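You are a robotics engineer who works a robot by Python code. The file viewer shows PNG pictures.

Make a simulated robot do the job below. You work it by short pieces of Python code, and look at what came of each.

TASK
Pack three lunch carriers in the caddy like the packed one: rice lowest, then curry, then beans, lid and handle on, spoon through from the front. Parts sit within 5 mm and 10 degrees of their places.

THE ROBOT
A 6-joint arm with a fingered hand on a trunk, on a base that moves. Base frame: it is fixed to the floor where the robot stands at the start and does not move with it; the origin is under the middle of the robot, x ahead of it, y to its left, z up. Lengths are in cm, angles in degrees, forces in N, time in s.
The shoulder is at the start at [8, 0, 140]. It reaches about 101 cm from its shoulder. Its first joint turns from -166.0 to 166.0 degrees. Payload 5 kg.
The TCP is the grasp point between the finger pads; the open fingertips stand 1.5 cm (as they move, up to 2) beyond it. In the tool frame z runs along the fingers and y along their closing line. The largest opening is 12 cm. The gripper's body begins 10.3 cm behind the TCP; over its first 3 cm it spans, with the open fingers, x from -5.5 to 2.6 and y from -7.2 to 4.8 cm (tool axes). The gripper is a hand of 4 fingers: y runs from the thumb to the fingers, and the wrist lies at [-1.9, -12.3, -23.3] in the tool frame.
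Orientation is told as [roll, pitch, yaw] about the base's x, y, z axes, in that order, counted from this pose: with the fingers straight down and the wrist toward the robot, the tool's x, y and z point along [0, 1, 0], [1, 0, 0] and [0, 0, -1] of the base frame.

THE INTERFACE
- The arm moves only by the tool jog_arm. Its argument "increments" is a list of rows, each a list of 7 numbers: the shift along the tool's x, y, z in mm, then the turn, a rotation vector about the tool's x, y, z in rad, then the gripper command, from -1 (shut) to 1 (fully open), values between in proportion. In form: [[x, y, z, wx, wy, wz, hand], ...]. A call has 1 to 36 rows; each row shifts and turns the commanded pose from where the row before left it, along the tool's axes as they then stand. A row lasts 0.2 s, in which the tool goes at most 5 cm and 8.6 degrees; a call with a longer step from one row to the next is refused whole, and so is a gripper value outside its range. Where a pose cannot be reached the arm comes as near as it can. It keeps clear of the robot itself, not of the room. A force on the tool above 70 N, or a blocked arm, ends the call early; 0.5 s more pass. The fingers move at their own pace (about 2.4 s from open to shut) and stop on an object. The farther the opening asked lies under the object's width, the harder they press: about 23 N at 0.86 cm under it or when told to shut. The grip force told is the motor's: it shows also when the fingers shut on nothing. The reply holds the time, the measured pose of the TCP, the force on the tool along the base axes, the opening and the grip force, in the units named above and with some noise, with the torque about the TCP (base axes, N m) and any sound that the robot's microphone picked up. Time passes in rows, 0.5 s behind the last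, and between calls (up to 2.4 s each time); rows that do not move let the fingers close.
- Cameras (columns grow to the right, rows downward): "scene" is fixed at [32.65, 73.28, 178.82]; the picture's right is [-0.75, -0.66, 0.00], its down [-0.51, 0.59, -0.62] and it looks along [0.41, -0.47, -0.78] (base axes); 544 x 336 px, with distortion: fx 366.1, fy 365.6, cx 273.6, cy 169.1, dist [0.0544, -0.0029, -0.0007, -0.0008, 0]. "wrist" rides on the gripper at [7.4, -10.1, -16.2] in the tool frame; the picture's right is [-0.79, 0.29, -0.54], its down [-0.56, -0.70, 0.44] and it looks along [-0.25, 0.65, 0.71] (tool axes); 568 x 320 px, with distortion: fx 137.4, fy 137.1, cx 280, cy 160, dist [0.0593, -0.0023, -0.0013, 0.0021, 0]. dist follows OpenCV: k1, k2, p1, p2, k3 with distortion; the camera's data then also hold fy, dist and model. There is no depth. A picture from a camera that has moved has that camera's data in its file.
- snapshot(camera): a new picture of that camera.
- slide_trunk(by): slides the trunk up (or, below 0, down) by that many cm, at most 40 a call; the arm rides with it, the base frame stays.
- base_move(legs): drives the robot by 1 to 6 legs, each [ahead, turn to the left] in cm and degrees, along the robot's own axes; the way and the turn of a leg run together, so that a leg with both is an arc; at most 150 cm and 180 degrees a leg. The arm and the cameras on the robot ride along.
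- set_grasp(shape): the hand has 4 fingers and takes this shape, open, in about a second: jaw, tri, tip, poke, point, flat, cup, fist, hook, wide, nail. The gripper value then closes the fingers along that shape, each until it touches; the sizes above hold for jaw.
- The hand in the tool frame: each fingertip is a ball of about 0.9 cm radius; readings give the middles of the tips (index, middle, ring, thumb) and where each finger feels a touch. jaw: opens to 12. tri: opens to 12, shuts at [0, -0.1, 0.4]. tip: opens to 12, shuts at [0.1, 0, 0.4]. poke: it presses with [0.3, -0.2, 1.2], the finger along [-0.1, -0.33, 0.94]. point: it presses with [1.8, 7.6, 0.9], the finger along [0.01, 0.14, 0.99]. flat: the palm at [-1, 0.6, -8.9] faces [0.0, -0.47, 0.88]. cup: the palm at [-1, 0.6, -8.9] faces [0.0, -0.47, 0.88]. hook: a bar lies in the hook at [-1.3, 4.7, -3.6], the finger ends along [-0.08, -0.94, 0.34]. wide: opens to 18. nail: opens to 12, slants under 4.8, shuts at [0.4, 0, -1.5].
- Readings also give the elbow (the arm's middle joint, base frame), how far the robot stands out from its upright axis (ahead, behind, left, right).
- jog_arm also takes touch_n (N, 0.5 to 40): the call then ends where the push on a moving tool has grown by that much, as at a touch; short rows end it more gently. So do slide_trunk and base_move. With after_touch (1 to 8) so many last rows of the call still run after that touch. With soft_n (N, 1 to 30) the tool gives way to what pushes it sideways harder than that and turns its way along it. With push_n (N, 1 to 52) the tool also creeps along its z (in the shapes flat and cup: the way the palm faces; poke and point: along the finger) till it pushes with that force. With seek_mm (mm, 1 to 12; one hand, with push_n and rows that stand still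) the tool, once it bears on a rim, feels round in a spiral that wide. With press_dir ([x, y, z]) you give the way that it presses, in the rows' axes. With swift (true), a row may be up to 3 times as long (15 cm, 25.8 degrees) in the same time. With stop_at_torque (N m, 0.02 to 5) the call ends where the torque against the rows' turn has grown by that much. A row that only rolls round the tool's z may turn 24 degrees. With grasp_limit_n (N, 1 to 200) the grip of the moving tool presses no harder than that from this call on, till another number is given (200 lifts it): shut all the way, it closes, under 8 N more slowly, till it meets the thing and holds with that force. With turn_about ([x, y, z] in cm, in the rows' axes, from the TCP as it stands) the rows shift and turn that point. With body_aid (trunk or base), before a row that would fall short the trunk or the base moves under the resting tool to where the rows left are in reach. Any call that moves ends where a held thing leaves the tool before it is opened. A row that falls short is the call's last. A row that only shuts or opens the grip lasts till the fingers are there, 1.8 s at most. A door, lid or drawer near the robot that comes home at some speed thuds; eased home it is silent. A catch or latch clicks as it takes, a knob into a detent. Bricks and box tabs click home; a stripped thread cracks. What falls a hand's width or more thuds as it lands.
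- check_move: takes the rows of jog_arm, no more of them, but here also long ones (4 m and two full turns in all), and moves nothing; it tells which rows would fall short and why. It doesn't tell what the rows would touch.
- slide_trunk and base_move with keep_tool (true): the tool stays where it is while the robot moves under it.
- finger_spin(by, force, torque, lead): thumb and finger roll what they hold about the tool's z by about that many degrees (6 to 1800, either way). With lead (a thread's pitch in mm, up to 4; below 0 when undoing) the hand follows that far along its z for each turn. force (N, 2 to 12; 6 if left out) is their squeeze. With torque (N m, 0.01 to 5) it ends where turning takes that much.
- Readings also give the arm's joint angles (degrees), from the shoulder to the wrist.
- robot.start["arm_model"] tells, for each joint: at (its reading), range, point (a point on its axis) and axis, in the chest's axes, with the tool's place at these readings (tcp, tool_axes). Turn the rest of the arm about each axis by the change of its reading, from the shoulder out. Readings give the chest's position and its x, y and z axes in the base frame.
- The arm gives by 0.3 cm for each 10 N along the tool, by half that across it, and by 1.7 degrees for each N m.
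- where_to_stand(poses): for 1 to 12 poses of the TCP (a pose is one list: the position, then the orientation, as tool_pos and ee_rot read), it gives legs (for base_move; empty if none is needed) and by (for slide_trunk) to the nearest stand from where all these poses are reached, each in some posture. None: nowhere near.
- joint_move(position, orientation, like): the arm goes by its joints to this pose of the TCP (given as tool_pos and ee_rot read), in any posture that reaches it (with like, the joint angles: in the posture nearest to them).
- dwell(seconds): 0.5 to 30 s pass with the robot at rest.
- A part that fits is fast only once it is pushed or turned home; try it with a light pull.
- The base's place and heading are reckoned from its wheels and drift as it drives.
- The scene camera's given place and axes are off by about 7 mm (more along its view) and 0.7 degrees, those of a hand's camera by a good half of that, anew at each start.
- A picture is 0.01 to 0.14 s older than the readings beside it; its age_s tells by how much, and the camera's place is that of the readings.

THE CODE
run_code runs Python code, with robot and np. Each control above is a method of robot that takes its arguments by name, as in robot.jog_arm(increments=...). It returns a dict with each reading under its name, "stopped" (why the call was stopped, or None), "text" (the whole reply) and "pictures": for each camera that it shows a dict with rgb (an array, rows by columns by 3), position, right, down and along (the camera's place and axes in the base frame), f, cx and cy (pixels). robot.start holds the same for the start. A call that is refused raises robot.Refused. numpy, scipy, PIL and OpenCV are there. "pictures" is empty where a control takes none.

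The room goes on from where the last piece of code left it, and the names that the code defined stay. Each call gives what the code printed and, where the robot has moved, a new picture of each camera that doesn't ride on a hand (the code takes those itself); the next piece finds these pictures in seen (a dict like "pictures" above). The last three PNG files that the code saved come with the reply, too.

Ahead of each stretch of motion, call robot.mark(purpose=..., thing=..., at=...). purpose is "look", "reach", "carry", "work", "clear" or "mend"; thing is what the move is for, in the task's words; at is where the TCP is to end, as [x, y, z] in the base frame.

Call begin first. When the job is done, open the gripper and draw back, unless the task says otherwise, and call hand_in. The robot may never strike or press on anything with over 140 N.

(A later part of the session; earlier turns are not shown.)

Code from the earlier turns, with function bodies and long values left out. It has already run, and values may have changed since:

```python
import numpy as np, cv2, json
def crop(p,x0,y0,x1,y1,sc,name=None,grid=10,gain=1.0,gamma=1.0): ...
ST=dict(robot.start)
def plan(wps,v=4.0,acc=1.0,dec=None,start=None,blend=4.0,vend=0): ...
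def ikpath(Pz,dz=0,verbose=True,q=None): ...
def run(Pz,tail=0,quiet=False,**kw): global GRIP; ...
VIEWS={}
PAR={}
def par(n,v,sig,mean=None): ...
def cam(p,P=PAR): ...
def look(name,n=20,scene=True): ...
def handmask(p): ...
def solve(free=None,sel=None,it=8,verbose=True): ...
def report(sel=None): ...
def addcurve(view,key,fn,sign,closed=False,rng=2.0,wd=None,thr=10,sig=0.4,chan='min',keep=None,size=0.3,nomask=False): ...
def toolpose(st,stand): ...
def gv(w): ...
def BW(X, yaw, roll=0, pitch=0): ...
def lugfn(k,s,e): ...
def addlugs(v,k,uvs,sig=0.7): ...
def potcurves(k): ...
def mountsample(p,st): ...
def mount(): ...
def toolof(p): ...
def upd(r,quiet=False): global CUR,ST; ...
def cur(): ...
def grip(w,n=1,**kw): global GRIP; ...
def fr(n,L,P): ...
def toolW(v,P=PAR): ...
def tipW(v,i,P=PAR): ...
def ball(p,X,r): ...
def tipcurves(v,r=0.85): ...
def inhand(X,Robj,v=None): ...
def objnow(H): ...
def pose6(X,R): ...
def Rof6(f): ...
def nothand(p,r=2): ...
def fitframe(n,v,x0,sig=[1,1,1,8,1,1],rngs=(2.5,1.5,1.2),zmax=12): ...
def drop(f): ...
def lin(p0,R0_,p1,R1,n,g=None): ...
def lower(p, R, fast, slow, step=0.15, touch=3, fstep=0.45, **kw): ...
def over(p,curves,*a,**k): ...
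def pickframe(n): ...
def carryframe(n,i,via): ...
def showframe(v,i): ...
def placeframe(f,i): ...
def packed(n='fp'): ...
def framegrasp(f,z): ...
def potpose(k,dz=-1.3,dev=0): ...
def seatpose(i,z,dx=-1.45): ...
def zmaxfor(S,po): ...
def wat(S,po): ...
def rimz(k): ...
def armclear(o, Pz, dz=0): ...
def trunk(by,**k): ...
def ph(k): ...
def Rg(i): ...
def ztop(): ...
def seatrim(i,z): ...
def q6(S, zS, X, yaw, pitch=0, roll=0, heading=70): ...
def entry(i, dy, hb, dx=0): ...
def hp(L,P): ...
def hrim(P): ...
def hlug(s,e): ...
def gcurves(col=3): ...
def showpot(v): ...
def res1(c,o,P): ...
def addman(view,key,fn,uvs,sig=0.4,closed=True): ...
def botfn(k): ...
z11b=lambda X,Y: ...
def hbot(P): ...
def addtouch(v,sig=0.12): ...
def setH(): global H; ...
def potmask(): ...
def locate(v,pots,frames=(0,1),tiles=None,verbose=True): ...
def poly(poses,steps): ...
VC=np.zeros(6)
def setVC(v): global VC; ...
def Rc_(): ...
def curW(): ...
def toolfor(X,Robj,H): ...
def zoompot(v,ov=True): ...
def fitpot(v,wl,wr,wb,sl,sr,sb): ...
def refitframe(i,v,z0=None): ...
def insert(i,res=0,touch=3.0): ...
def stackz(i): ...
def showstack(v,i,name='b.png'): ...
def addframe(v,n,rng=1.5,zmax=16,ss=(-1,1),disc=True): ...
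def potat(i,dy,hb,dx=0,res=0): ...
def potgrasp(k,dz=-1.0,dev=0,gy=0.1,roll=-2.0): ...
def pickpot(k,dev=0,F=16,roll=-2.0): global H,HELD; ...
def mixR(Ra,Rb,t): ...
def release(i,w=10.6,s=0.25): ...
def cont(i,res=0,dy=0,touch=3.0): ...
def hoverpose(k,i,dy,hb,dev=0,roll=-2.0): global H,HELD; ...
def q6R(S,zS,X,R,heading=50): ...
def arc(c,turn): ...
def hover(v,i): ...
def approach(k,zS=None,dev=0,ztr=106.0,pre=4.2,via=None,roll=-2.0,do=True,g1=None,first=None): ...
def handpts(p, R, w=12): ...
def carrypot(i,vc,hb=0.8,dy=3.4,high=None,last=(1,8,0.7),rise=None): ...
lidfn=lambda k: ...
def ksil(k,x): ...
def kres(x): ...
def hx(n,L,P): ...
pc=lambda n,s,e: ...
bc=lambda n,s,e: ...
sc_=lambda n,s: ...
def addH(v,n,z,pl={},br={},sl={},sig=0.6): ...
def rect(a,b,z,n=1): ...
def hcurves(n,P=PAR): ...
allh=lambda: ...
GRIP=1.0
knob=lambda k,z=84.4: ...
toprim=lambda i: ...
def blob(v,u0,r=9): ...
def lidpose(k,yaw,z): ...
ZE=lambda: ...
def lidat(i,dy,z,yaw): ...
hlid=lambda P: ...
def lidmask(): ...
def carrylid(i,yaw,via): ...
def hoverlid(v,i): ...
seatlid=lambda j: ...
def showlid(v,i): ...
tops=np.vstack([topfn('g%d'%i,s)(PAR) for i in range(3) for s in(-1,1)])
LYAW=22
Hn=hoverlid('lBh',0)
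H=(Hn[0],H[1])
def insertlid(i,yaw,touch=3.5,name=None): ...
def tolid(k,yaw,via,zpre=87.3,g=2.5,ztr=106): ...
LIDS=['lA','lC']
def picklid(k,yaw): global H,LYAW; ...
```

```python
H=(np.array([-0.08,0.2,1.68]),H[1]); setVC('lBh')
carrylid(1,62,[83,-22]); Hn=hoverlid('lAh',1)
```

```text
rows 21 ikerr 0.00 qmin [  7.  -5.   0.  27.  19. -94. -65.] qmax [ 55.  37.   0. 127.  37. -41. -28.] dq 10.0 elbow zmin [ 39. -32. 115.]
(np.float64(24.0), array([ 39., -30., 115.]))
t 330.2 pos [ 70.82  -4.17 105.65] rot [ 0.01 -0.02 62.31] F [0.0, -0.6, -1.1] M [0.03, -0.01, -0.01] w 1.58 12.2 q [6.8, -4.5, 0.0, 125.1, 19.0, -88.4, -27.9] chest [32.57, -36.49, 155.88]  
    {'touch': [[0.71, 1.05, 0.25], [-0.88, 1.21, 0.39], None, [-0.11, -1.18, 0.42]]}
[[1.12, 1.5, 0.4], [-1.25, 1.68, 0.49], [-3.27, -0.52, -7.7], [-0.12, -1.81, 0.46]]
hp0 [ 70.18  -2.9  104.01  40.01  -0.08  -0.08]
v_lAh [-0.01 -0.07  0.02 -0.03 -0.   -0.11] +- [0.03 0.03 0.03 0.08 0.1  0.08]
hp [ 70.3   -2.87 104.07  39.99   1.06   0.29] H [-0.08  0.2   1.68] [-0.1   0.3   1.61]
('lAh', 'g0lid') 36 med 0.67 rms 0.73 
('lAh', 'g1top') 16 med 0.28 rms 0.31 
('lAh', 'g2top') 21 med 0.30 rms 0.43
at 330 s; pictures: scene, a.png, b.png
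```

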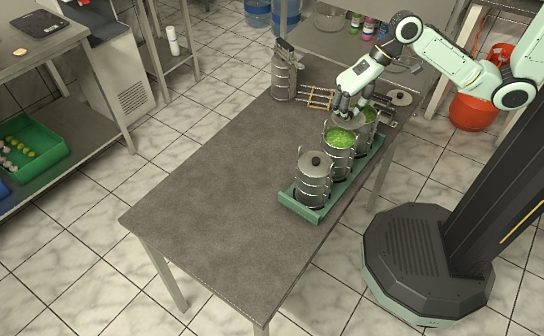

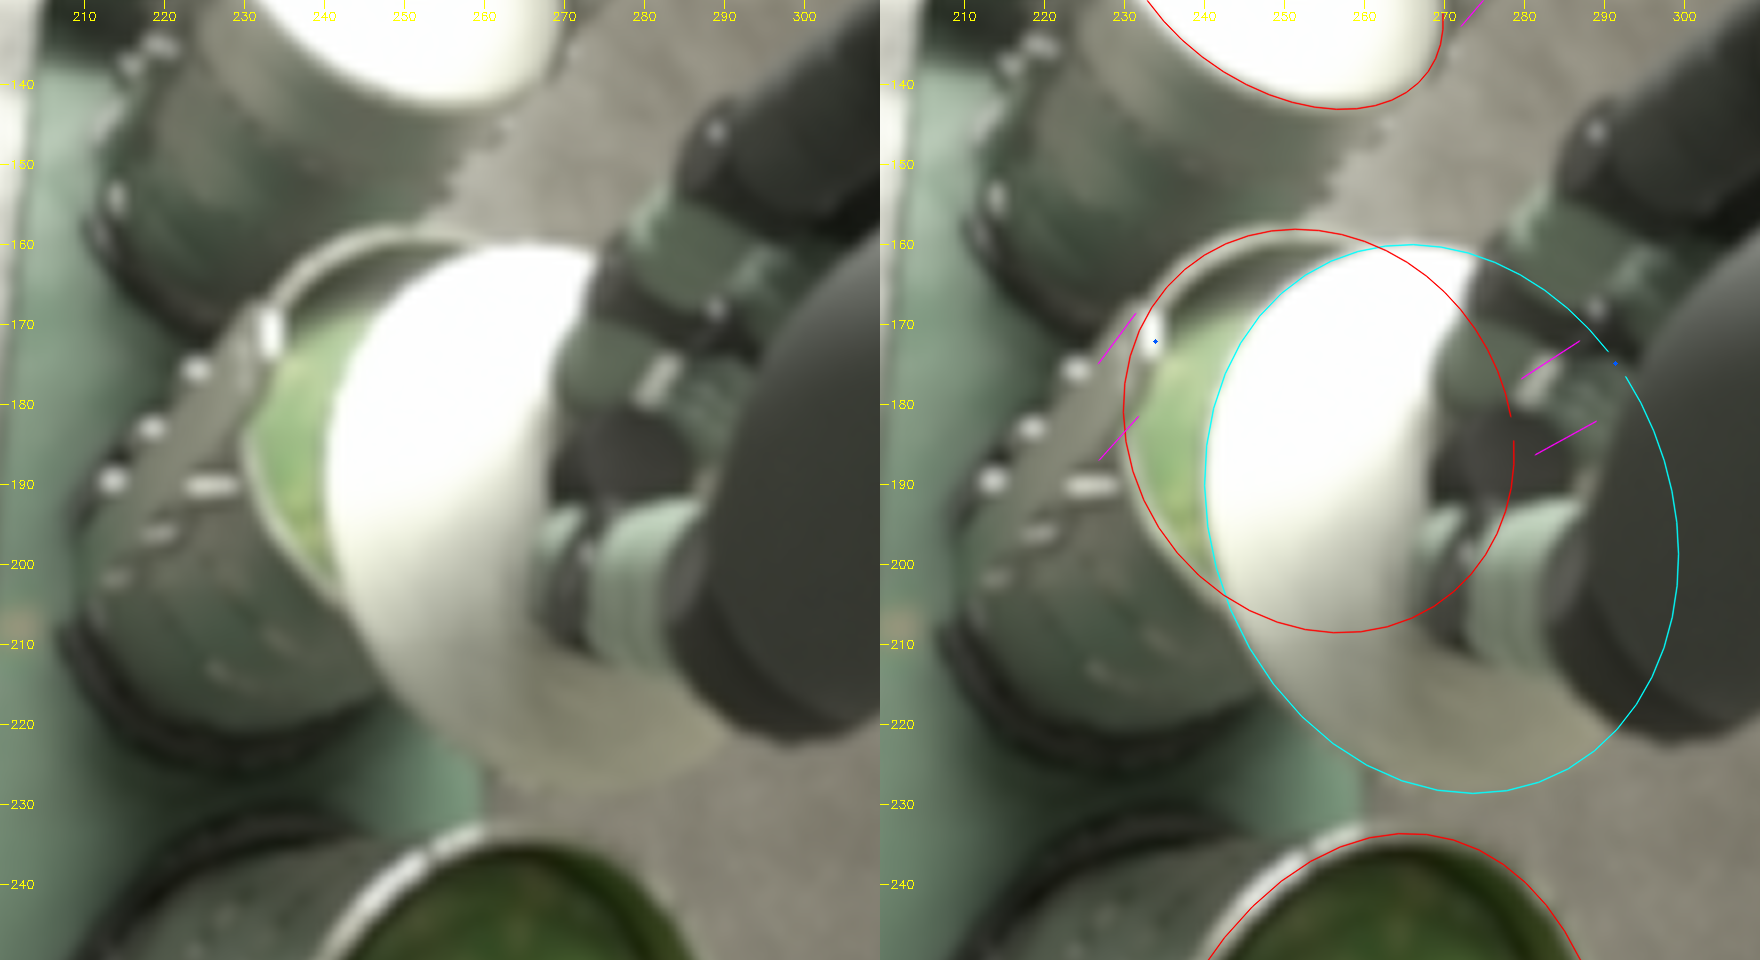

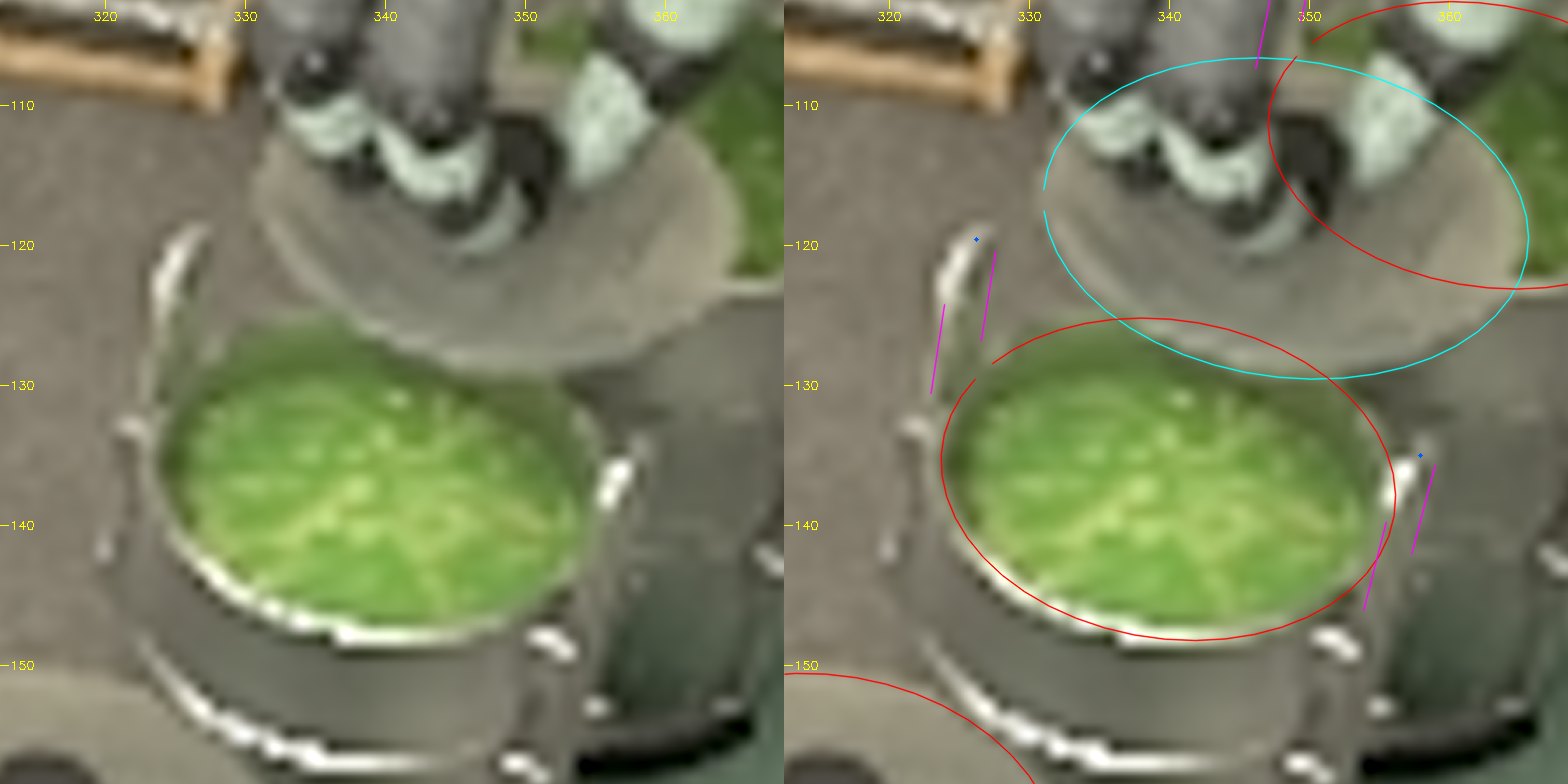

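```python
H=(np.array([-0.1,0.26,1.65]),H[1])
ZE=lambda: PAR['zs'][0]+PAR['zr'][0]+0.08
insertlid(1,62,name='lAdn')
```

```text
rows 22 ikerr 0.00 qmin [  2.  -5.   0. 115.  17. -88. -28.] qmax [  7.  -4.   0. 125.  19. -77. -26.] dq 1.0 elbow zmin [ 39. -32. 115.]
t 334.9 pos [ 70.78  -1.12 100.57] rot [-0.04  0.07 62.26] F [-0.3, -0.9, 0.1] M [0.01, 0.04, 0.0] w 1.33 11.7 q [1.9, -4.8, 0.0, 116.3, 16.7, -78.4, -26.6] chest [32.54, -36.5, 155.87] STOP stopped in row 21: the force on the tool changed by as much as was asked; the commanded pose now lies on the row's line, as far along as the tool got
    {'touch': [[0.6, 1.03, 0.4], [-0.85, 1.31, 0.38], None, [-0.23, -1.31, 0.4]], 'stopped in row 21': "the force on the tool changed by as much as was asked; the commanded pose now lies on the row's line, as far along as the tool got"}
edge at [70.23  0.15 98.94] want [70.12  0.38] 98.87545208975956 [[1.08, 1.48, 0.45], [-1.16, 1.83, 0.51], [-3.27, -0.52, -7.7], [-0.19, -1.78, 0.4]]
at 335 s; pictures: scene, a.png, b.png
```

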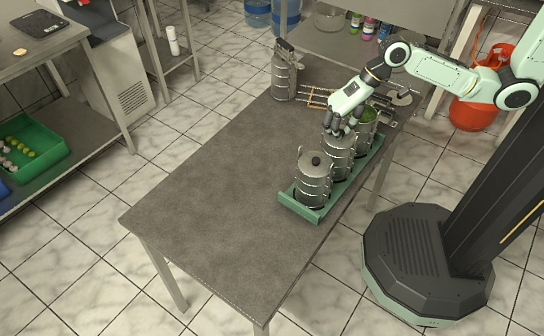

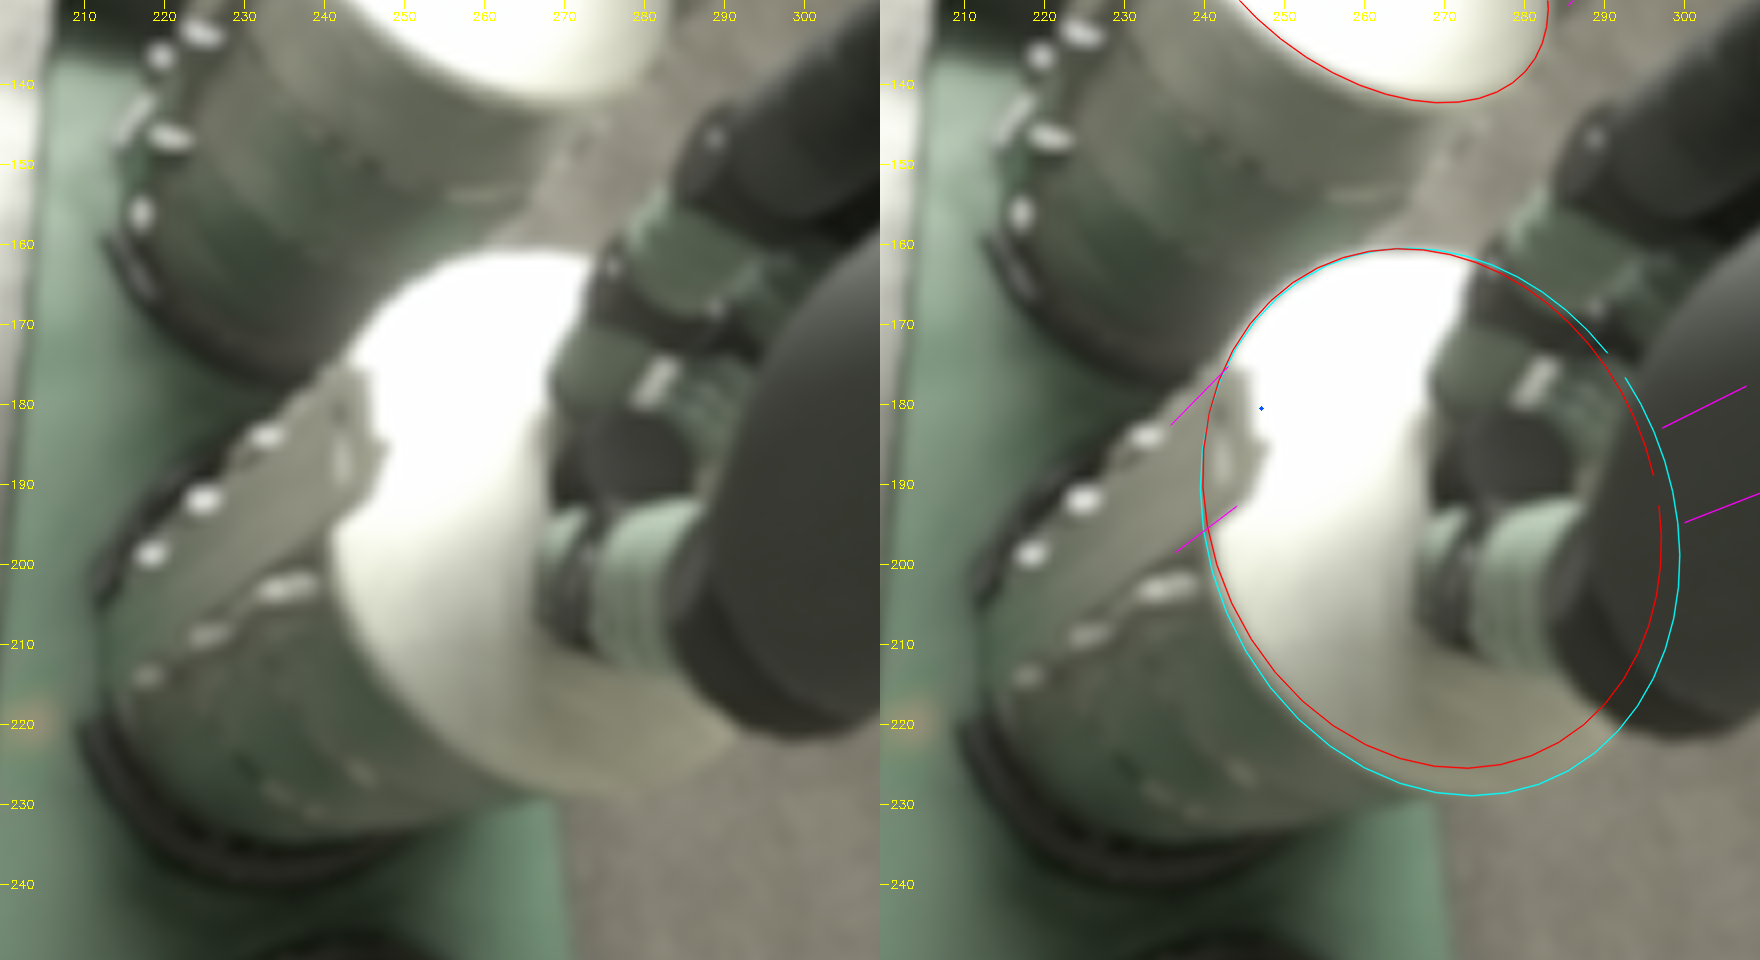

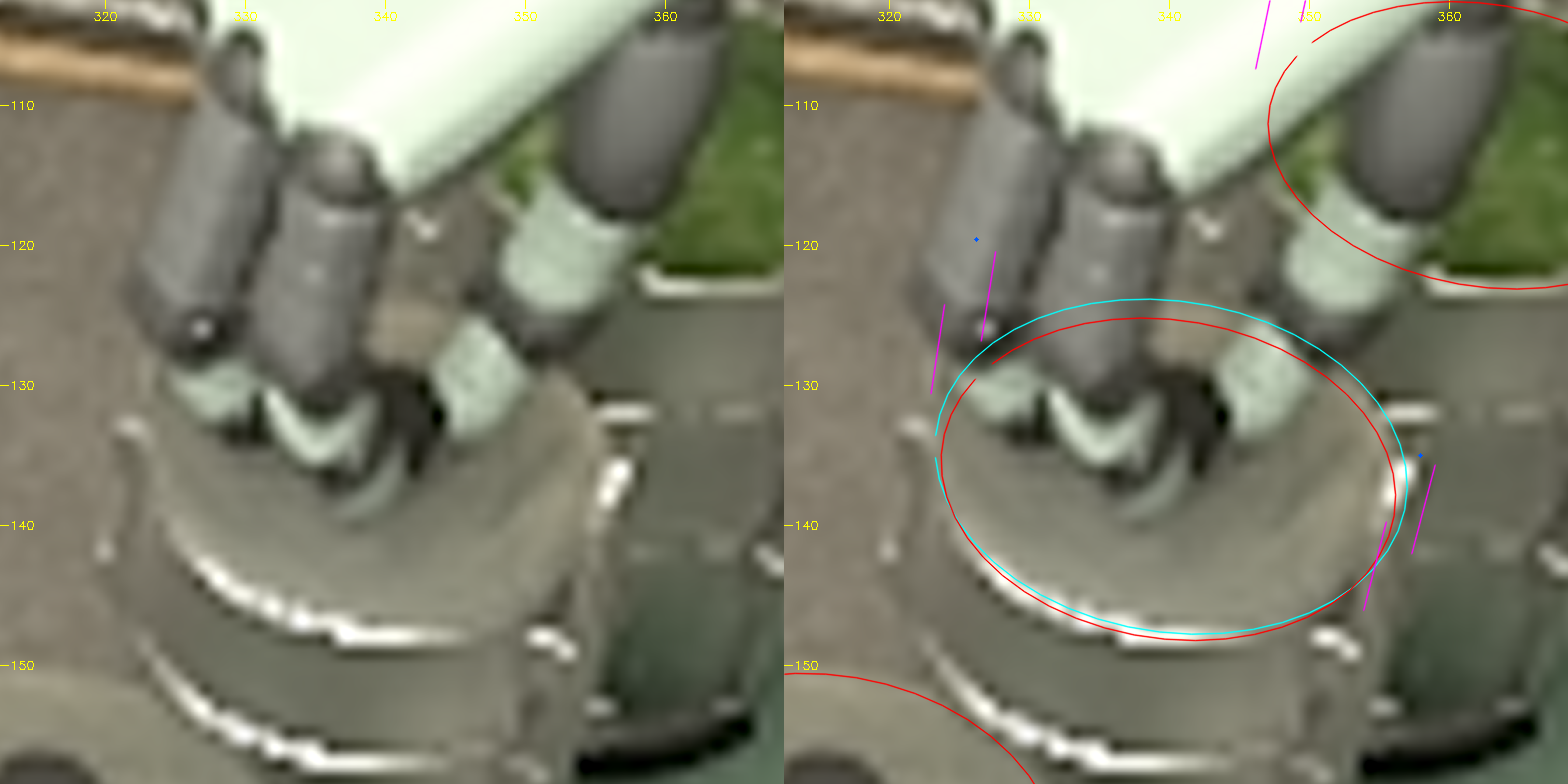

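```python
p0,Rc=cur(); run([(p0,Rc,GRIP),(p0+[-0.06,0.18,-0.04],Rc,GRIP)],tail=0,touch_n=4); print(objnow(H)[0])
LIDON=[0,1]
tolid('lC',35,[72,-28],g=2.8)
over(cam('lCpre_s'),gcurves()+[seatlid(j)(PAR) for j in LIDON],(285,85,395,215),8,'c.png')
```

```text
t 335.4 pos [ 70.74  -0.74 100.62] rot [-0.05  0.09 62.33] F [1.1, -0.9, 0.8] M [-0.09, 0.01, -0.01] w 1.33 12.1 q [1.6, -4.7, 0.0, 116.2, 16.5, -78.3, -26.2] chest [32.55, -36.51, 155.88]  
    {'touch': [[0.58, 1.02, 0.38], [-0.72, 1.29, 0.39], None, [-0.22, -1.25, 0.51]]}
[70.2   0.52 98.99]
t 337.0 pos [ 70.74  -0.73 100.62] rot [-0.01 -0.02 62.3 ] F [-0.1, -0.4, 0.2] M [0.03, -0.01, 0.02] w 2.92 0.0 q [1.6, -4.8, 0.0, 116.2, 16.6, -78.2, -26.3] chest [32.55, -36.49, 155.88]  
    {'mean force': [-0.03, -0.37, 0.34]}
[[1.09, 2.36, 0.57], [-1.16, 2.29, 0.53], [-3.32, -0.84, -6.61], [0.02, -2.46, 0.26]]
rows 20 ikerr 0.00 qmin [  1. -13.   0.  91.  16. -96. -83.] qmax [ 82.  -2.   0. 133.  37. -78. -24.] dq 9.0 elbow zmin [ 39. -32. 115.]
(np.float64(20.1), array([ 39., -30., 115.]))
hand to straps [ 2.9  4.4  5.3  2.9  3.9  6.4 10.  13.9 17.9 21.7 25.4 28.8 31.3 32.4 32.8 32.8 32.8]
t 341.6 pos [ 73.11 -49.39  87.21] rot [ 0.05  0.46 35.09] F [0.0, -0.7, -0.1] M [-0.02, 0.0, 0.01] w 3.61 0.1 q [82.5, -1.9, 0.0, 90.8, 36.3, -84.1, -83.7] chest [32.55, -36.51, 155.88]  
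v_lCpre [ 0.05 -0.05  0.01 -0.01 -0.01 -0.  ] +- [0.02 0.02 0.05 0.1  0.1  0.1 ]
('lCpre', 'lC') 22 med 0.06 rms 0.11
at 342 s; pictures: scene, a.png, b.png, c.png
```

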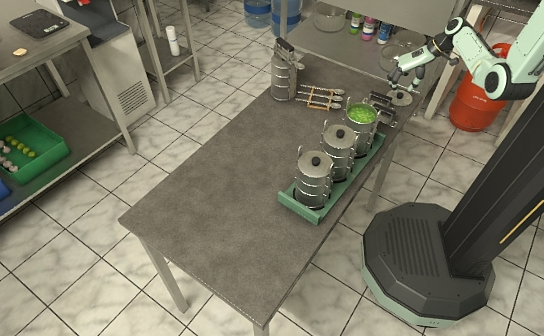

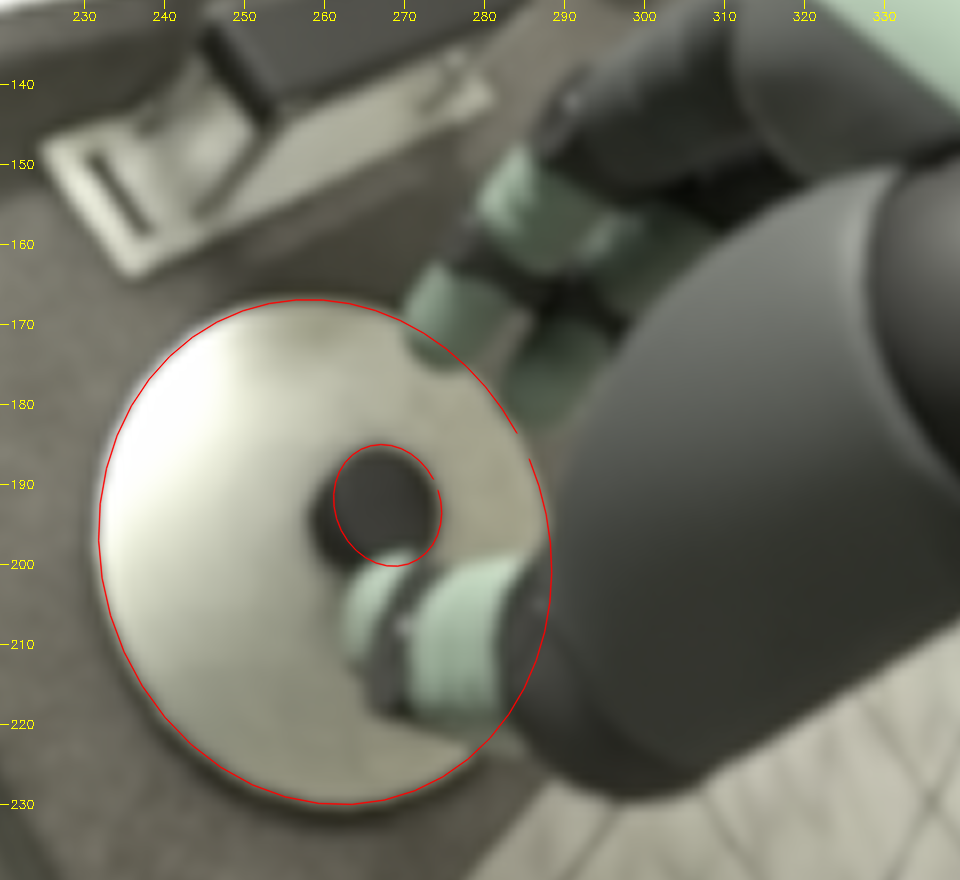

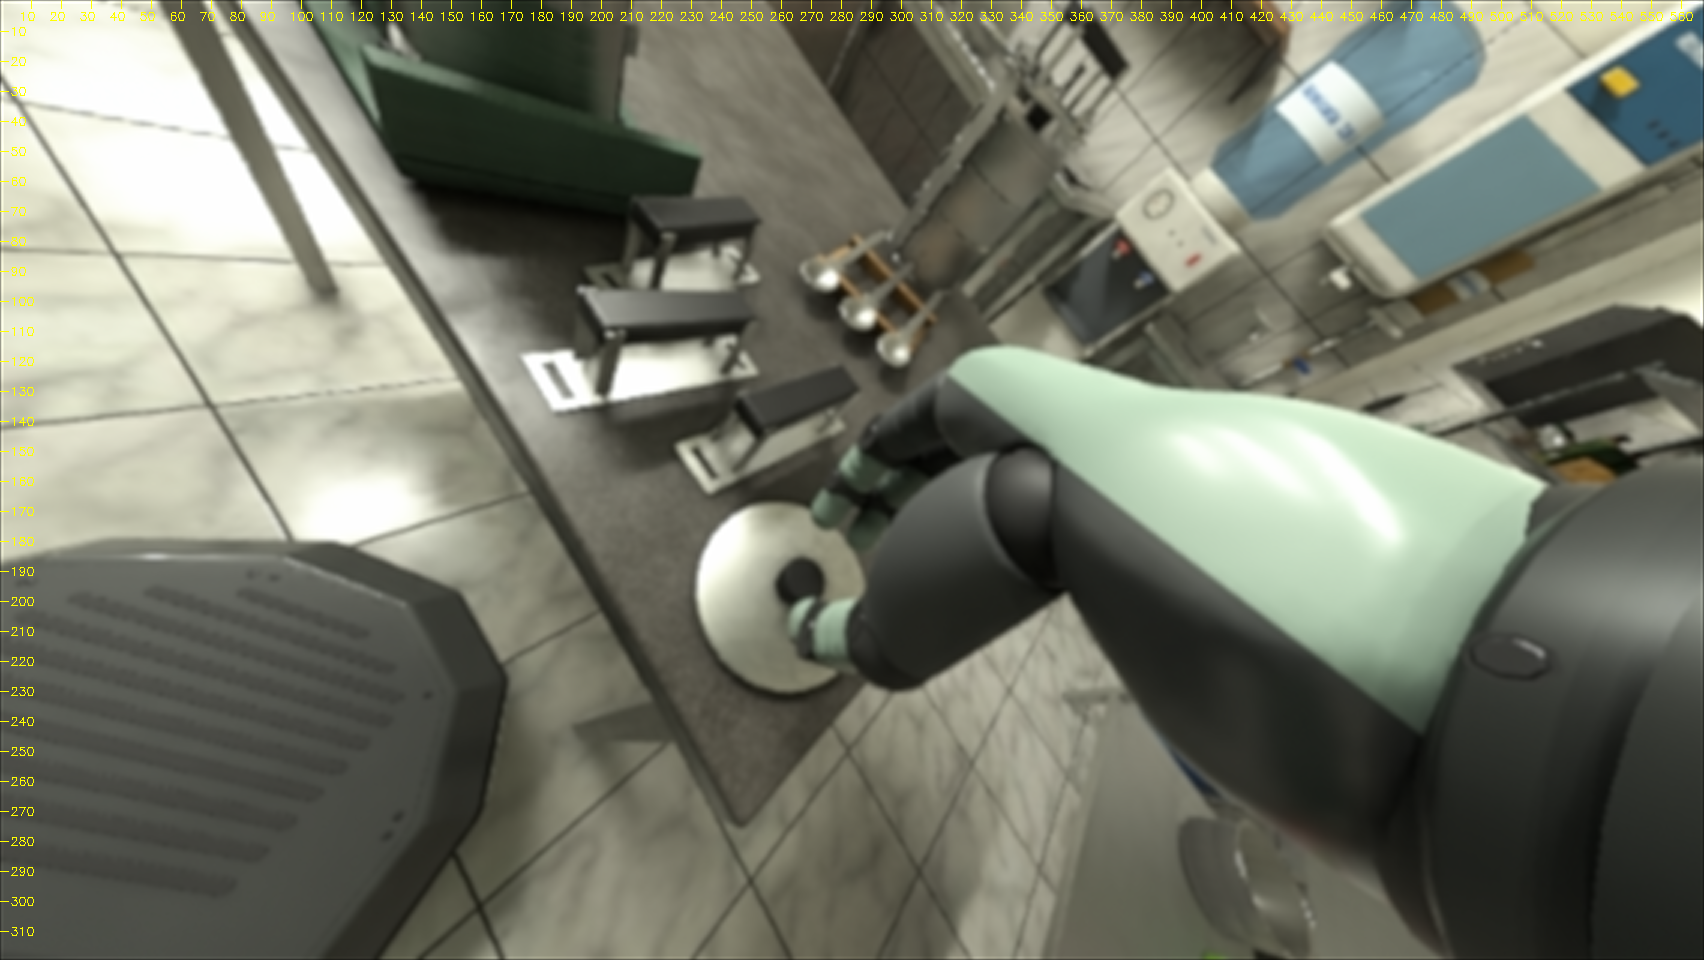

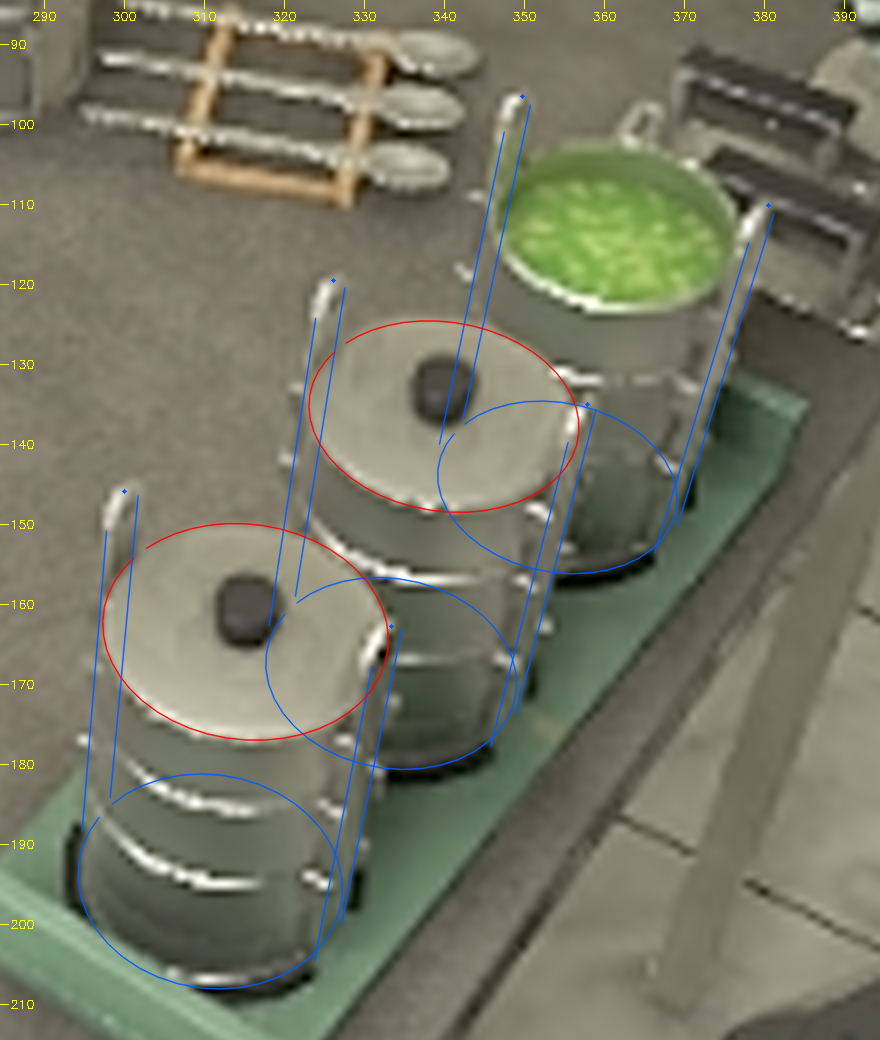

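```python
picklid('lC',35)
H=(np.array([-0.08,0.22,H[0][2]]),H[1]); setVC('lAh')
carrylid(2,62,[72.3,-35]); Hn=hoverlid('lCh',2)
```

```text
rows 17 ikerr 0.00 qmin [ 82.  -2.   0.  84.  36. -84. -87.] qmax [ 82.  -1.   0.  91.  37. -79. -83.] dq 1.0 elbow zmin [ 41. -34. 115.]
t 345.9 pos [ 73.19 -49.26  84.14] rot [ 0.22  0.12 34.62] F [0.3, -0.7, -0.7] M [0.0, 0.0, 0.05] w 1.8 11.4 q [82.4, -1.2, 0.0, 84.9, 37.1, -79.6, -86.5] chest [32.55, -36.53, 155.87]  
    {'mean force': [-0.05, 0.06, 1.07], 'touch': [[0.7, 1.28, 0.62], [-0.7, 1.08, 0.31], None, [-0.04, -1.36, 0.42]], 'a touch in row 14; it went on from row 15': ''}
[[1.15, 1.66, 0.54], [-1.15, 1.77, 0.4], [-3.33, -0.87, -6.95], [-0.01, -1.86, 0.26]] [ 73.19 -49.26  84.14]
H [0.01 0.1  1.49]
rows 18 ikerr 0.00 qmin [  32.   -9.    0.   85.   31. -107.  -86.] qmax [ 82.  -1.   0. 130.  38. -79. -47.] dq 7.0 elbow zmin [ 39. -32. 115.]
(np.float64(28.1), array([ 36., -31., 115.]))
t 349.8 pos [ 71.42 -17.84 105.67] rot [ 0.1   0.03 61.91] F [0.4, -0.6, -0.5] M [0.02, 0.02, -0.03] w 1.65 12.3 q [32.2, -9.7, 0.0, 130.0, 30.9, -97.3, -47.6] chest [32.59, -36.49, 155.88]  
    {'touch': [[0.73, 1.1, 0.4], [-0.73, 1.05, 0.39], None, [0.02, -1.36, 0.29]]}
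[[1.26, 1.51, 0.56], [-1.16, 1.6, 0.44], [-3.25, -0.44, -7.82], [-0.01, -1.86, 0.26]]
hp0 [ 70.85 -16.6  104.2   27.18  -0.06  -0.12]
v_lCh [-0.01 -0.06 -0.07 -0.14 -0.01 -0.15] +- [0.03 0.04 0.04 0.07 0.1  0.08]
hp [ 70.71 -16.61 104.09  27.13  -0.75   0.62] H [-0.08  0.22  1.49] [0.04 0.15 1.52]
('lCh', 'g0lid') 47 med 0.42 rms 0.49 
('lCh', 'g1lid') 45 med 0.19 rms 0.31 
('lCh', 'g2top') 11 med 0.55 rms 0.62
at 350 s; pictures: scene, c.png, a.png, b.png
```

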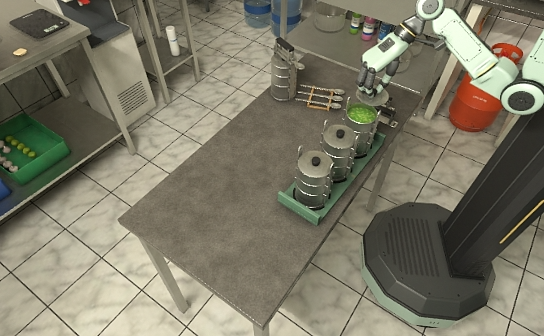

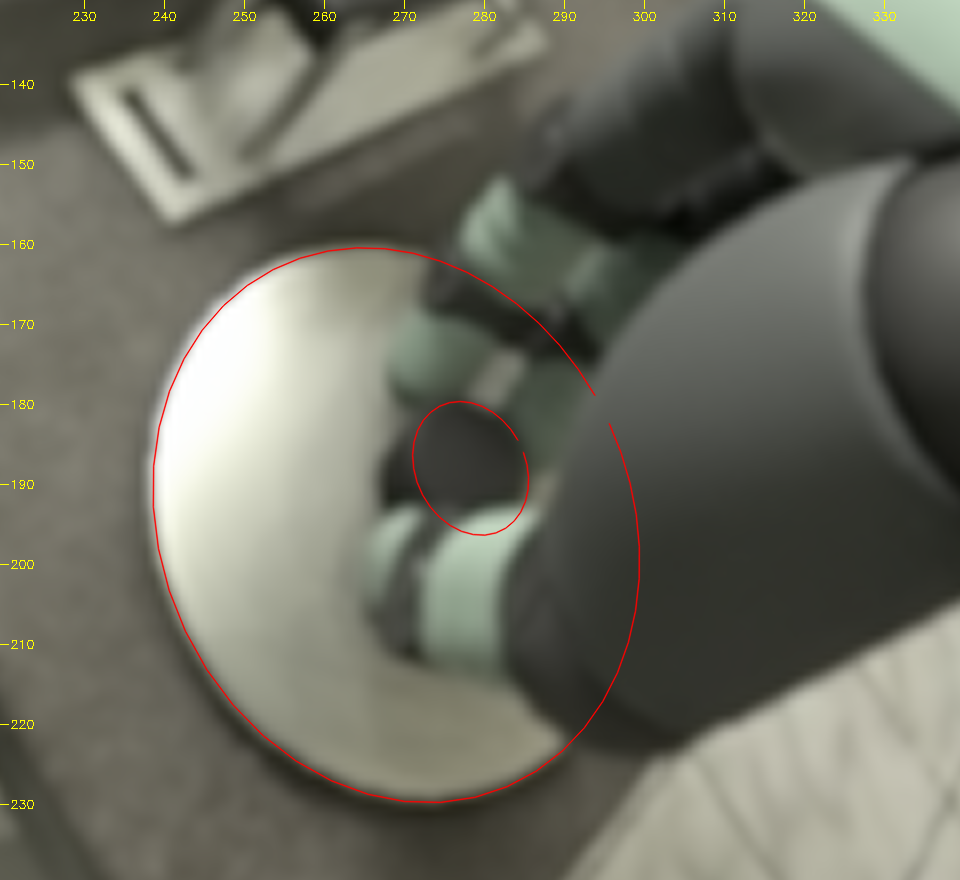

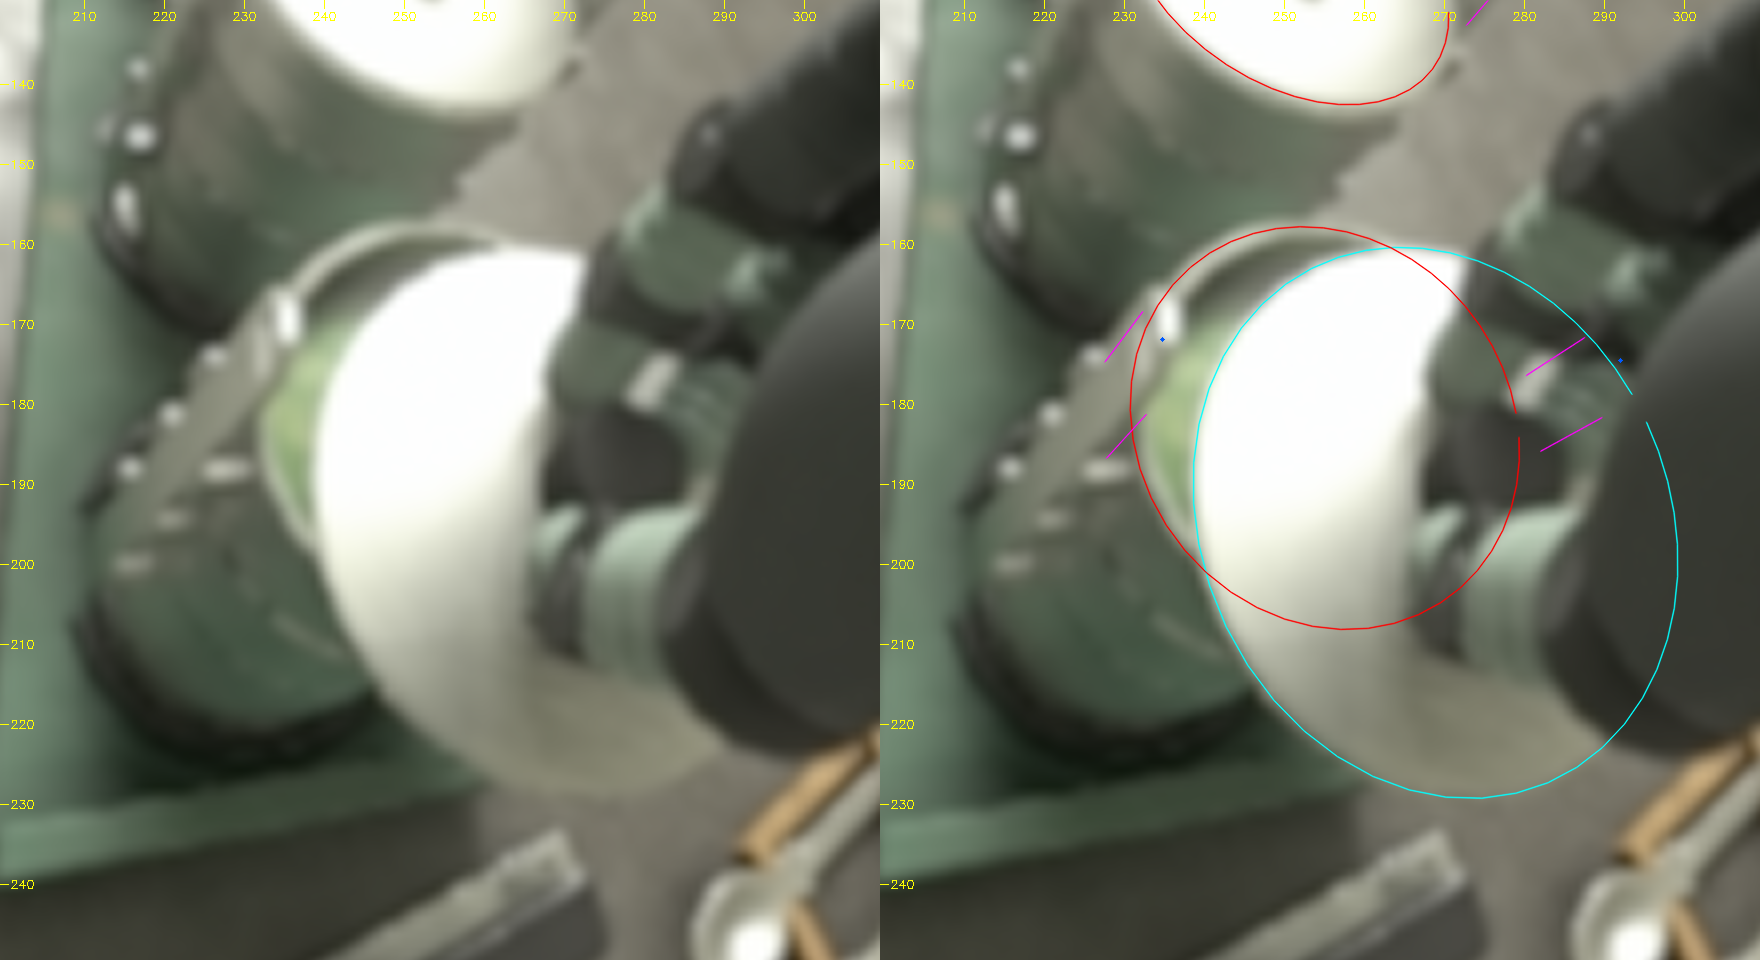

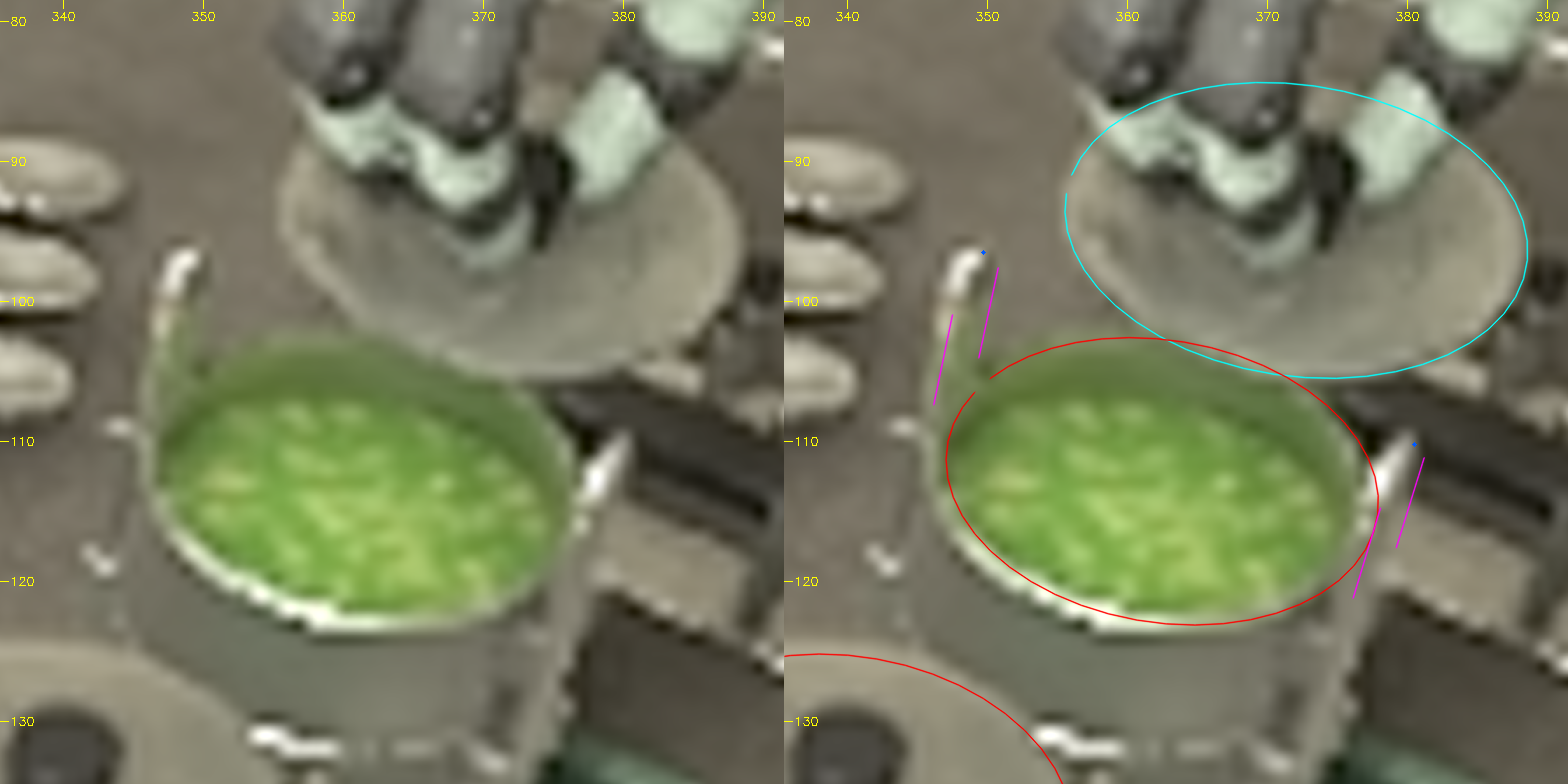

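```python
drop(lambda k:k[1].startswith('g2') and k[0] not in('lAh','lCh','lBh','lBpre_s')); par('g2',PAR['g2']+[0.15,0.15,0],[.3,.3,0.7])
for rng in(1.5,1.0):
    for v in('lBpre_s','lApre_s','lCpre_s','lCh','lAh','lBh'): addcurve(v,'g2top',toprim(2),1,True,rng=rng,size=.2,sig=0.5)
    solve(['g2','v_lCh','v_lAh'],verbose=rng==1.0)
report(lambda k:k[1].startswith('g2'))
setVC('lCh'); PAR['hp'][:]=pose6(*objnow(Hn)); showlid('lCh',2)
```

```text
g2 [ 71.08 -13.1    4.09] +- [0.02 0.02 0.7 ]
v_lCh [ 0.01 -0.03 -0.06 -0.16 -0.02 -0.13] +- [0.03 0.03 0.04 0.07 0.1  0.08]
v_lAh [ 0.05 -0.04  0.01 -0.12 -0.05  0.07] +- [0.02 0.03 0.03 0.08 0.1  0.08]
('lBpre_s', 'g2top') 35 med 0.14 rms 0.29 
('lBh', 'g2top') 14 med 0.18 rms 0.20 
('lAh', 'g2top') 24 med 0.14 rms 0.26 
('lCh', 'g2top') 15 med 0.36 rms 0.34 
('lApre_s', 'g2top') 34 med 0.14 rms 0.26 
('lCpre_s', 'g2top') 35 med 0.14 rms 0.28
at 350 s; pictures: a.png, b.png
```

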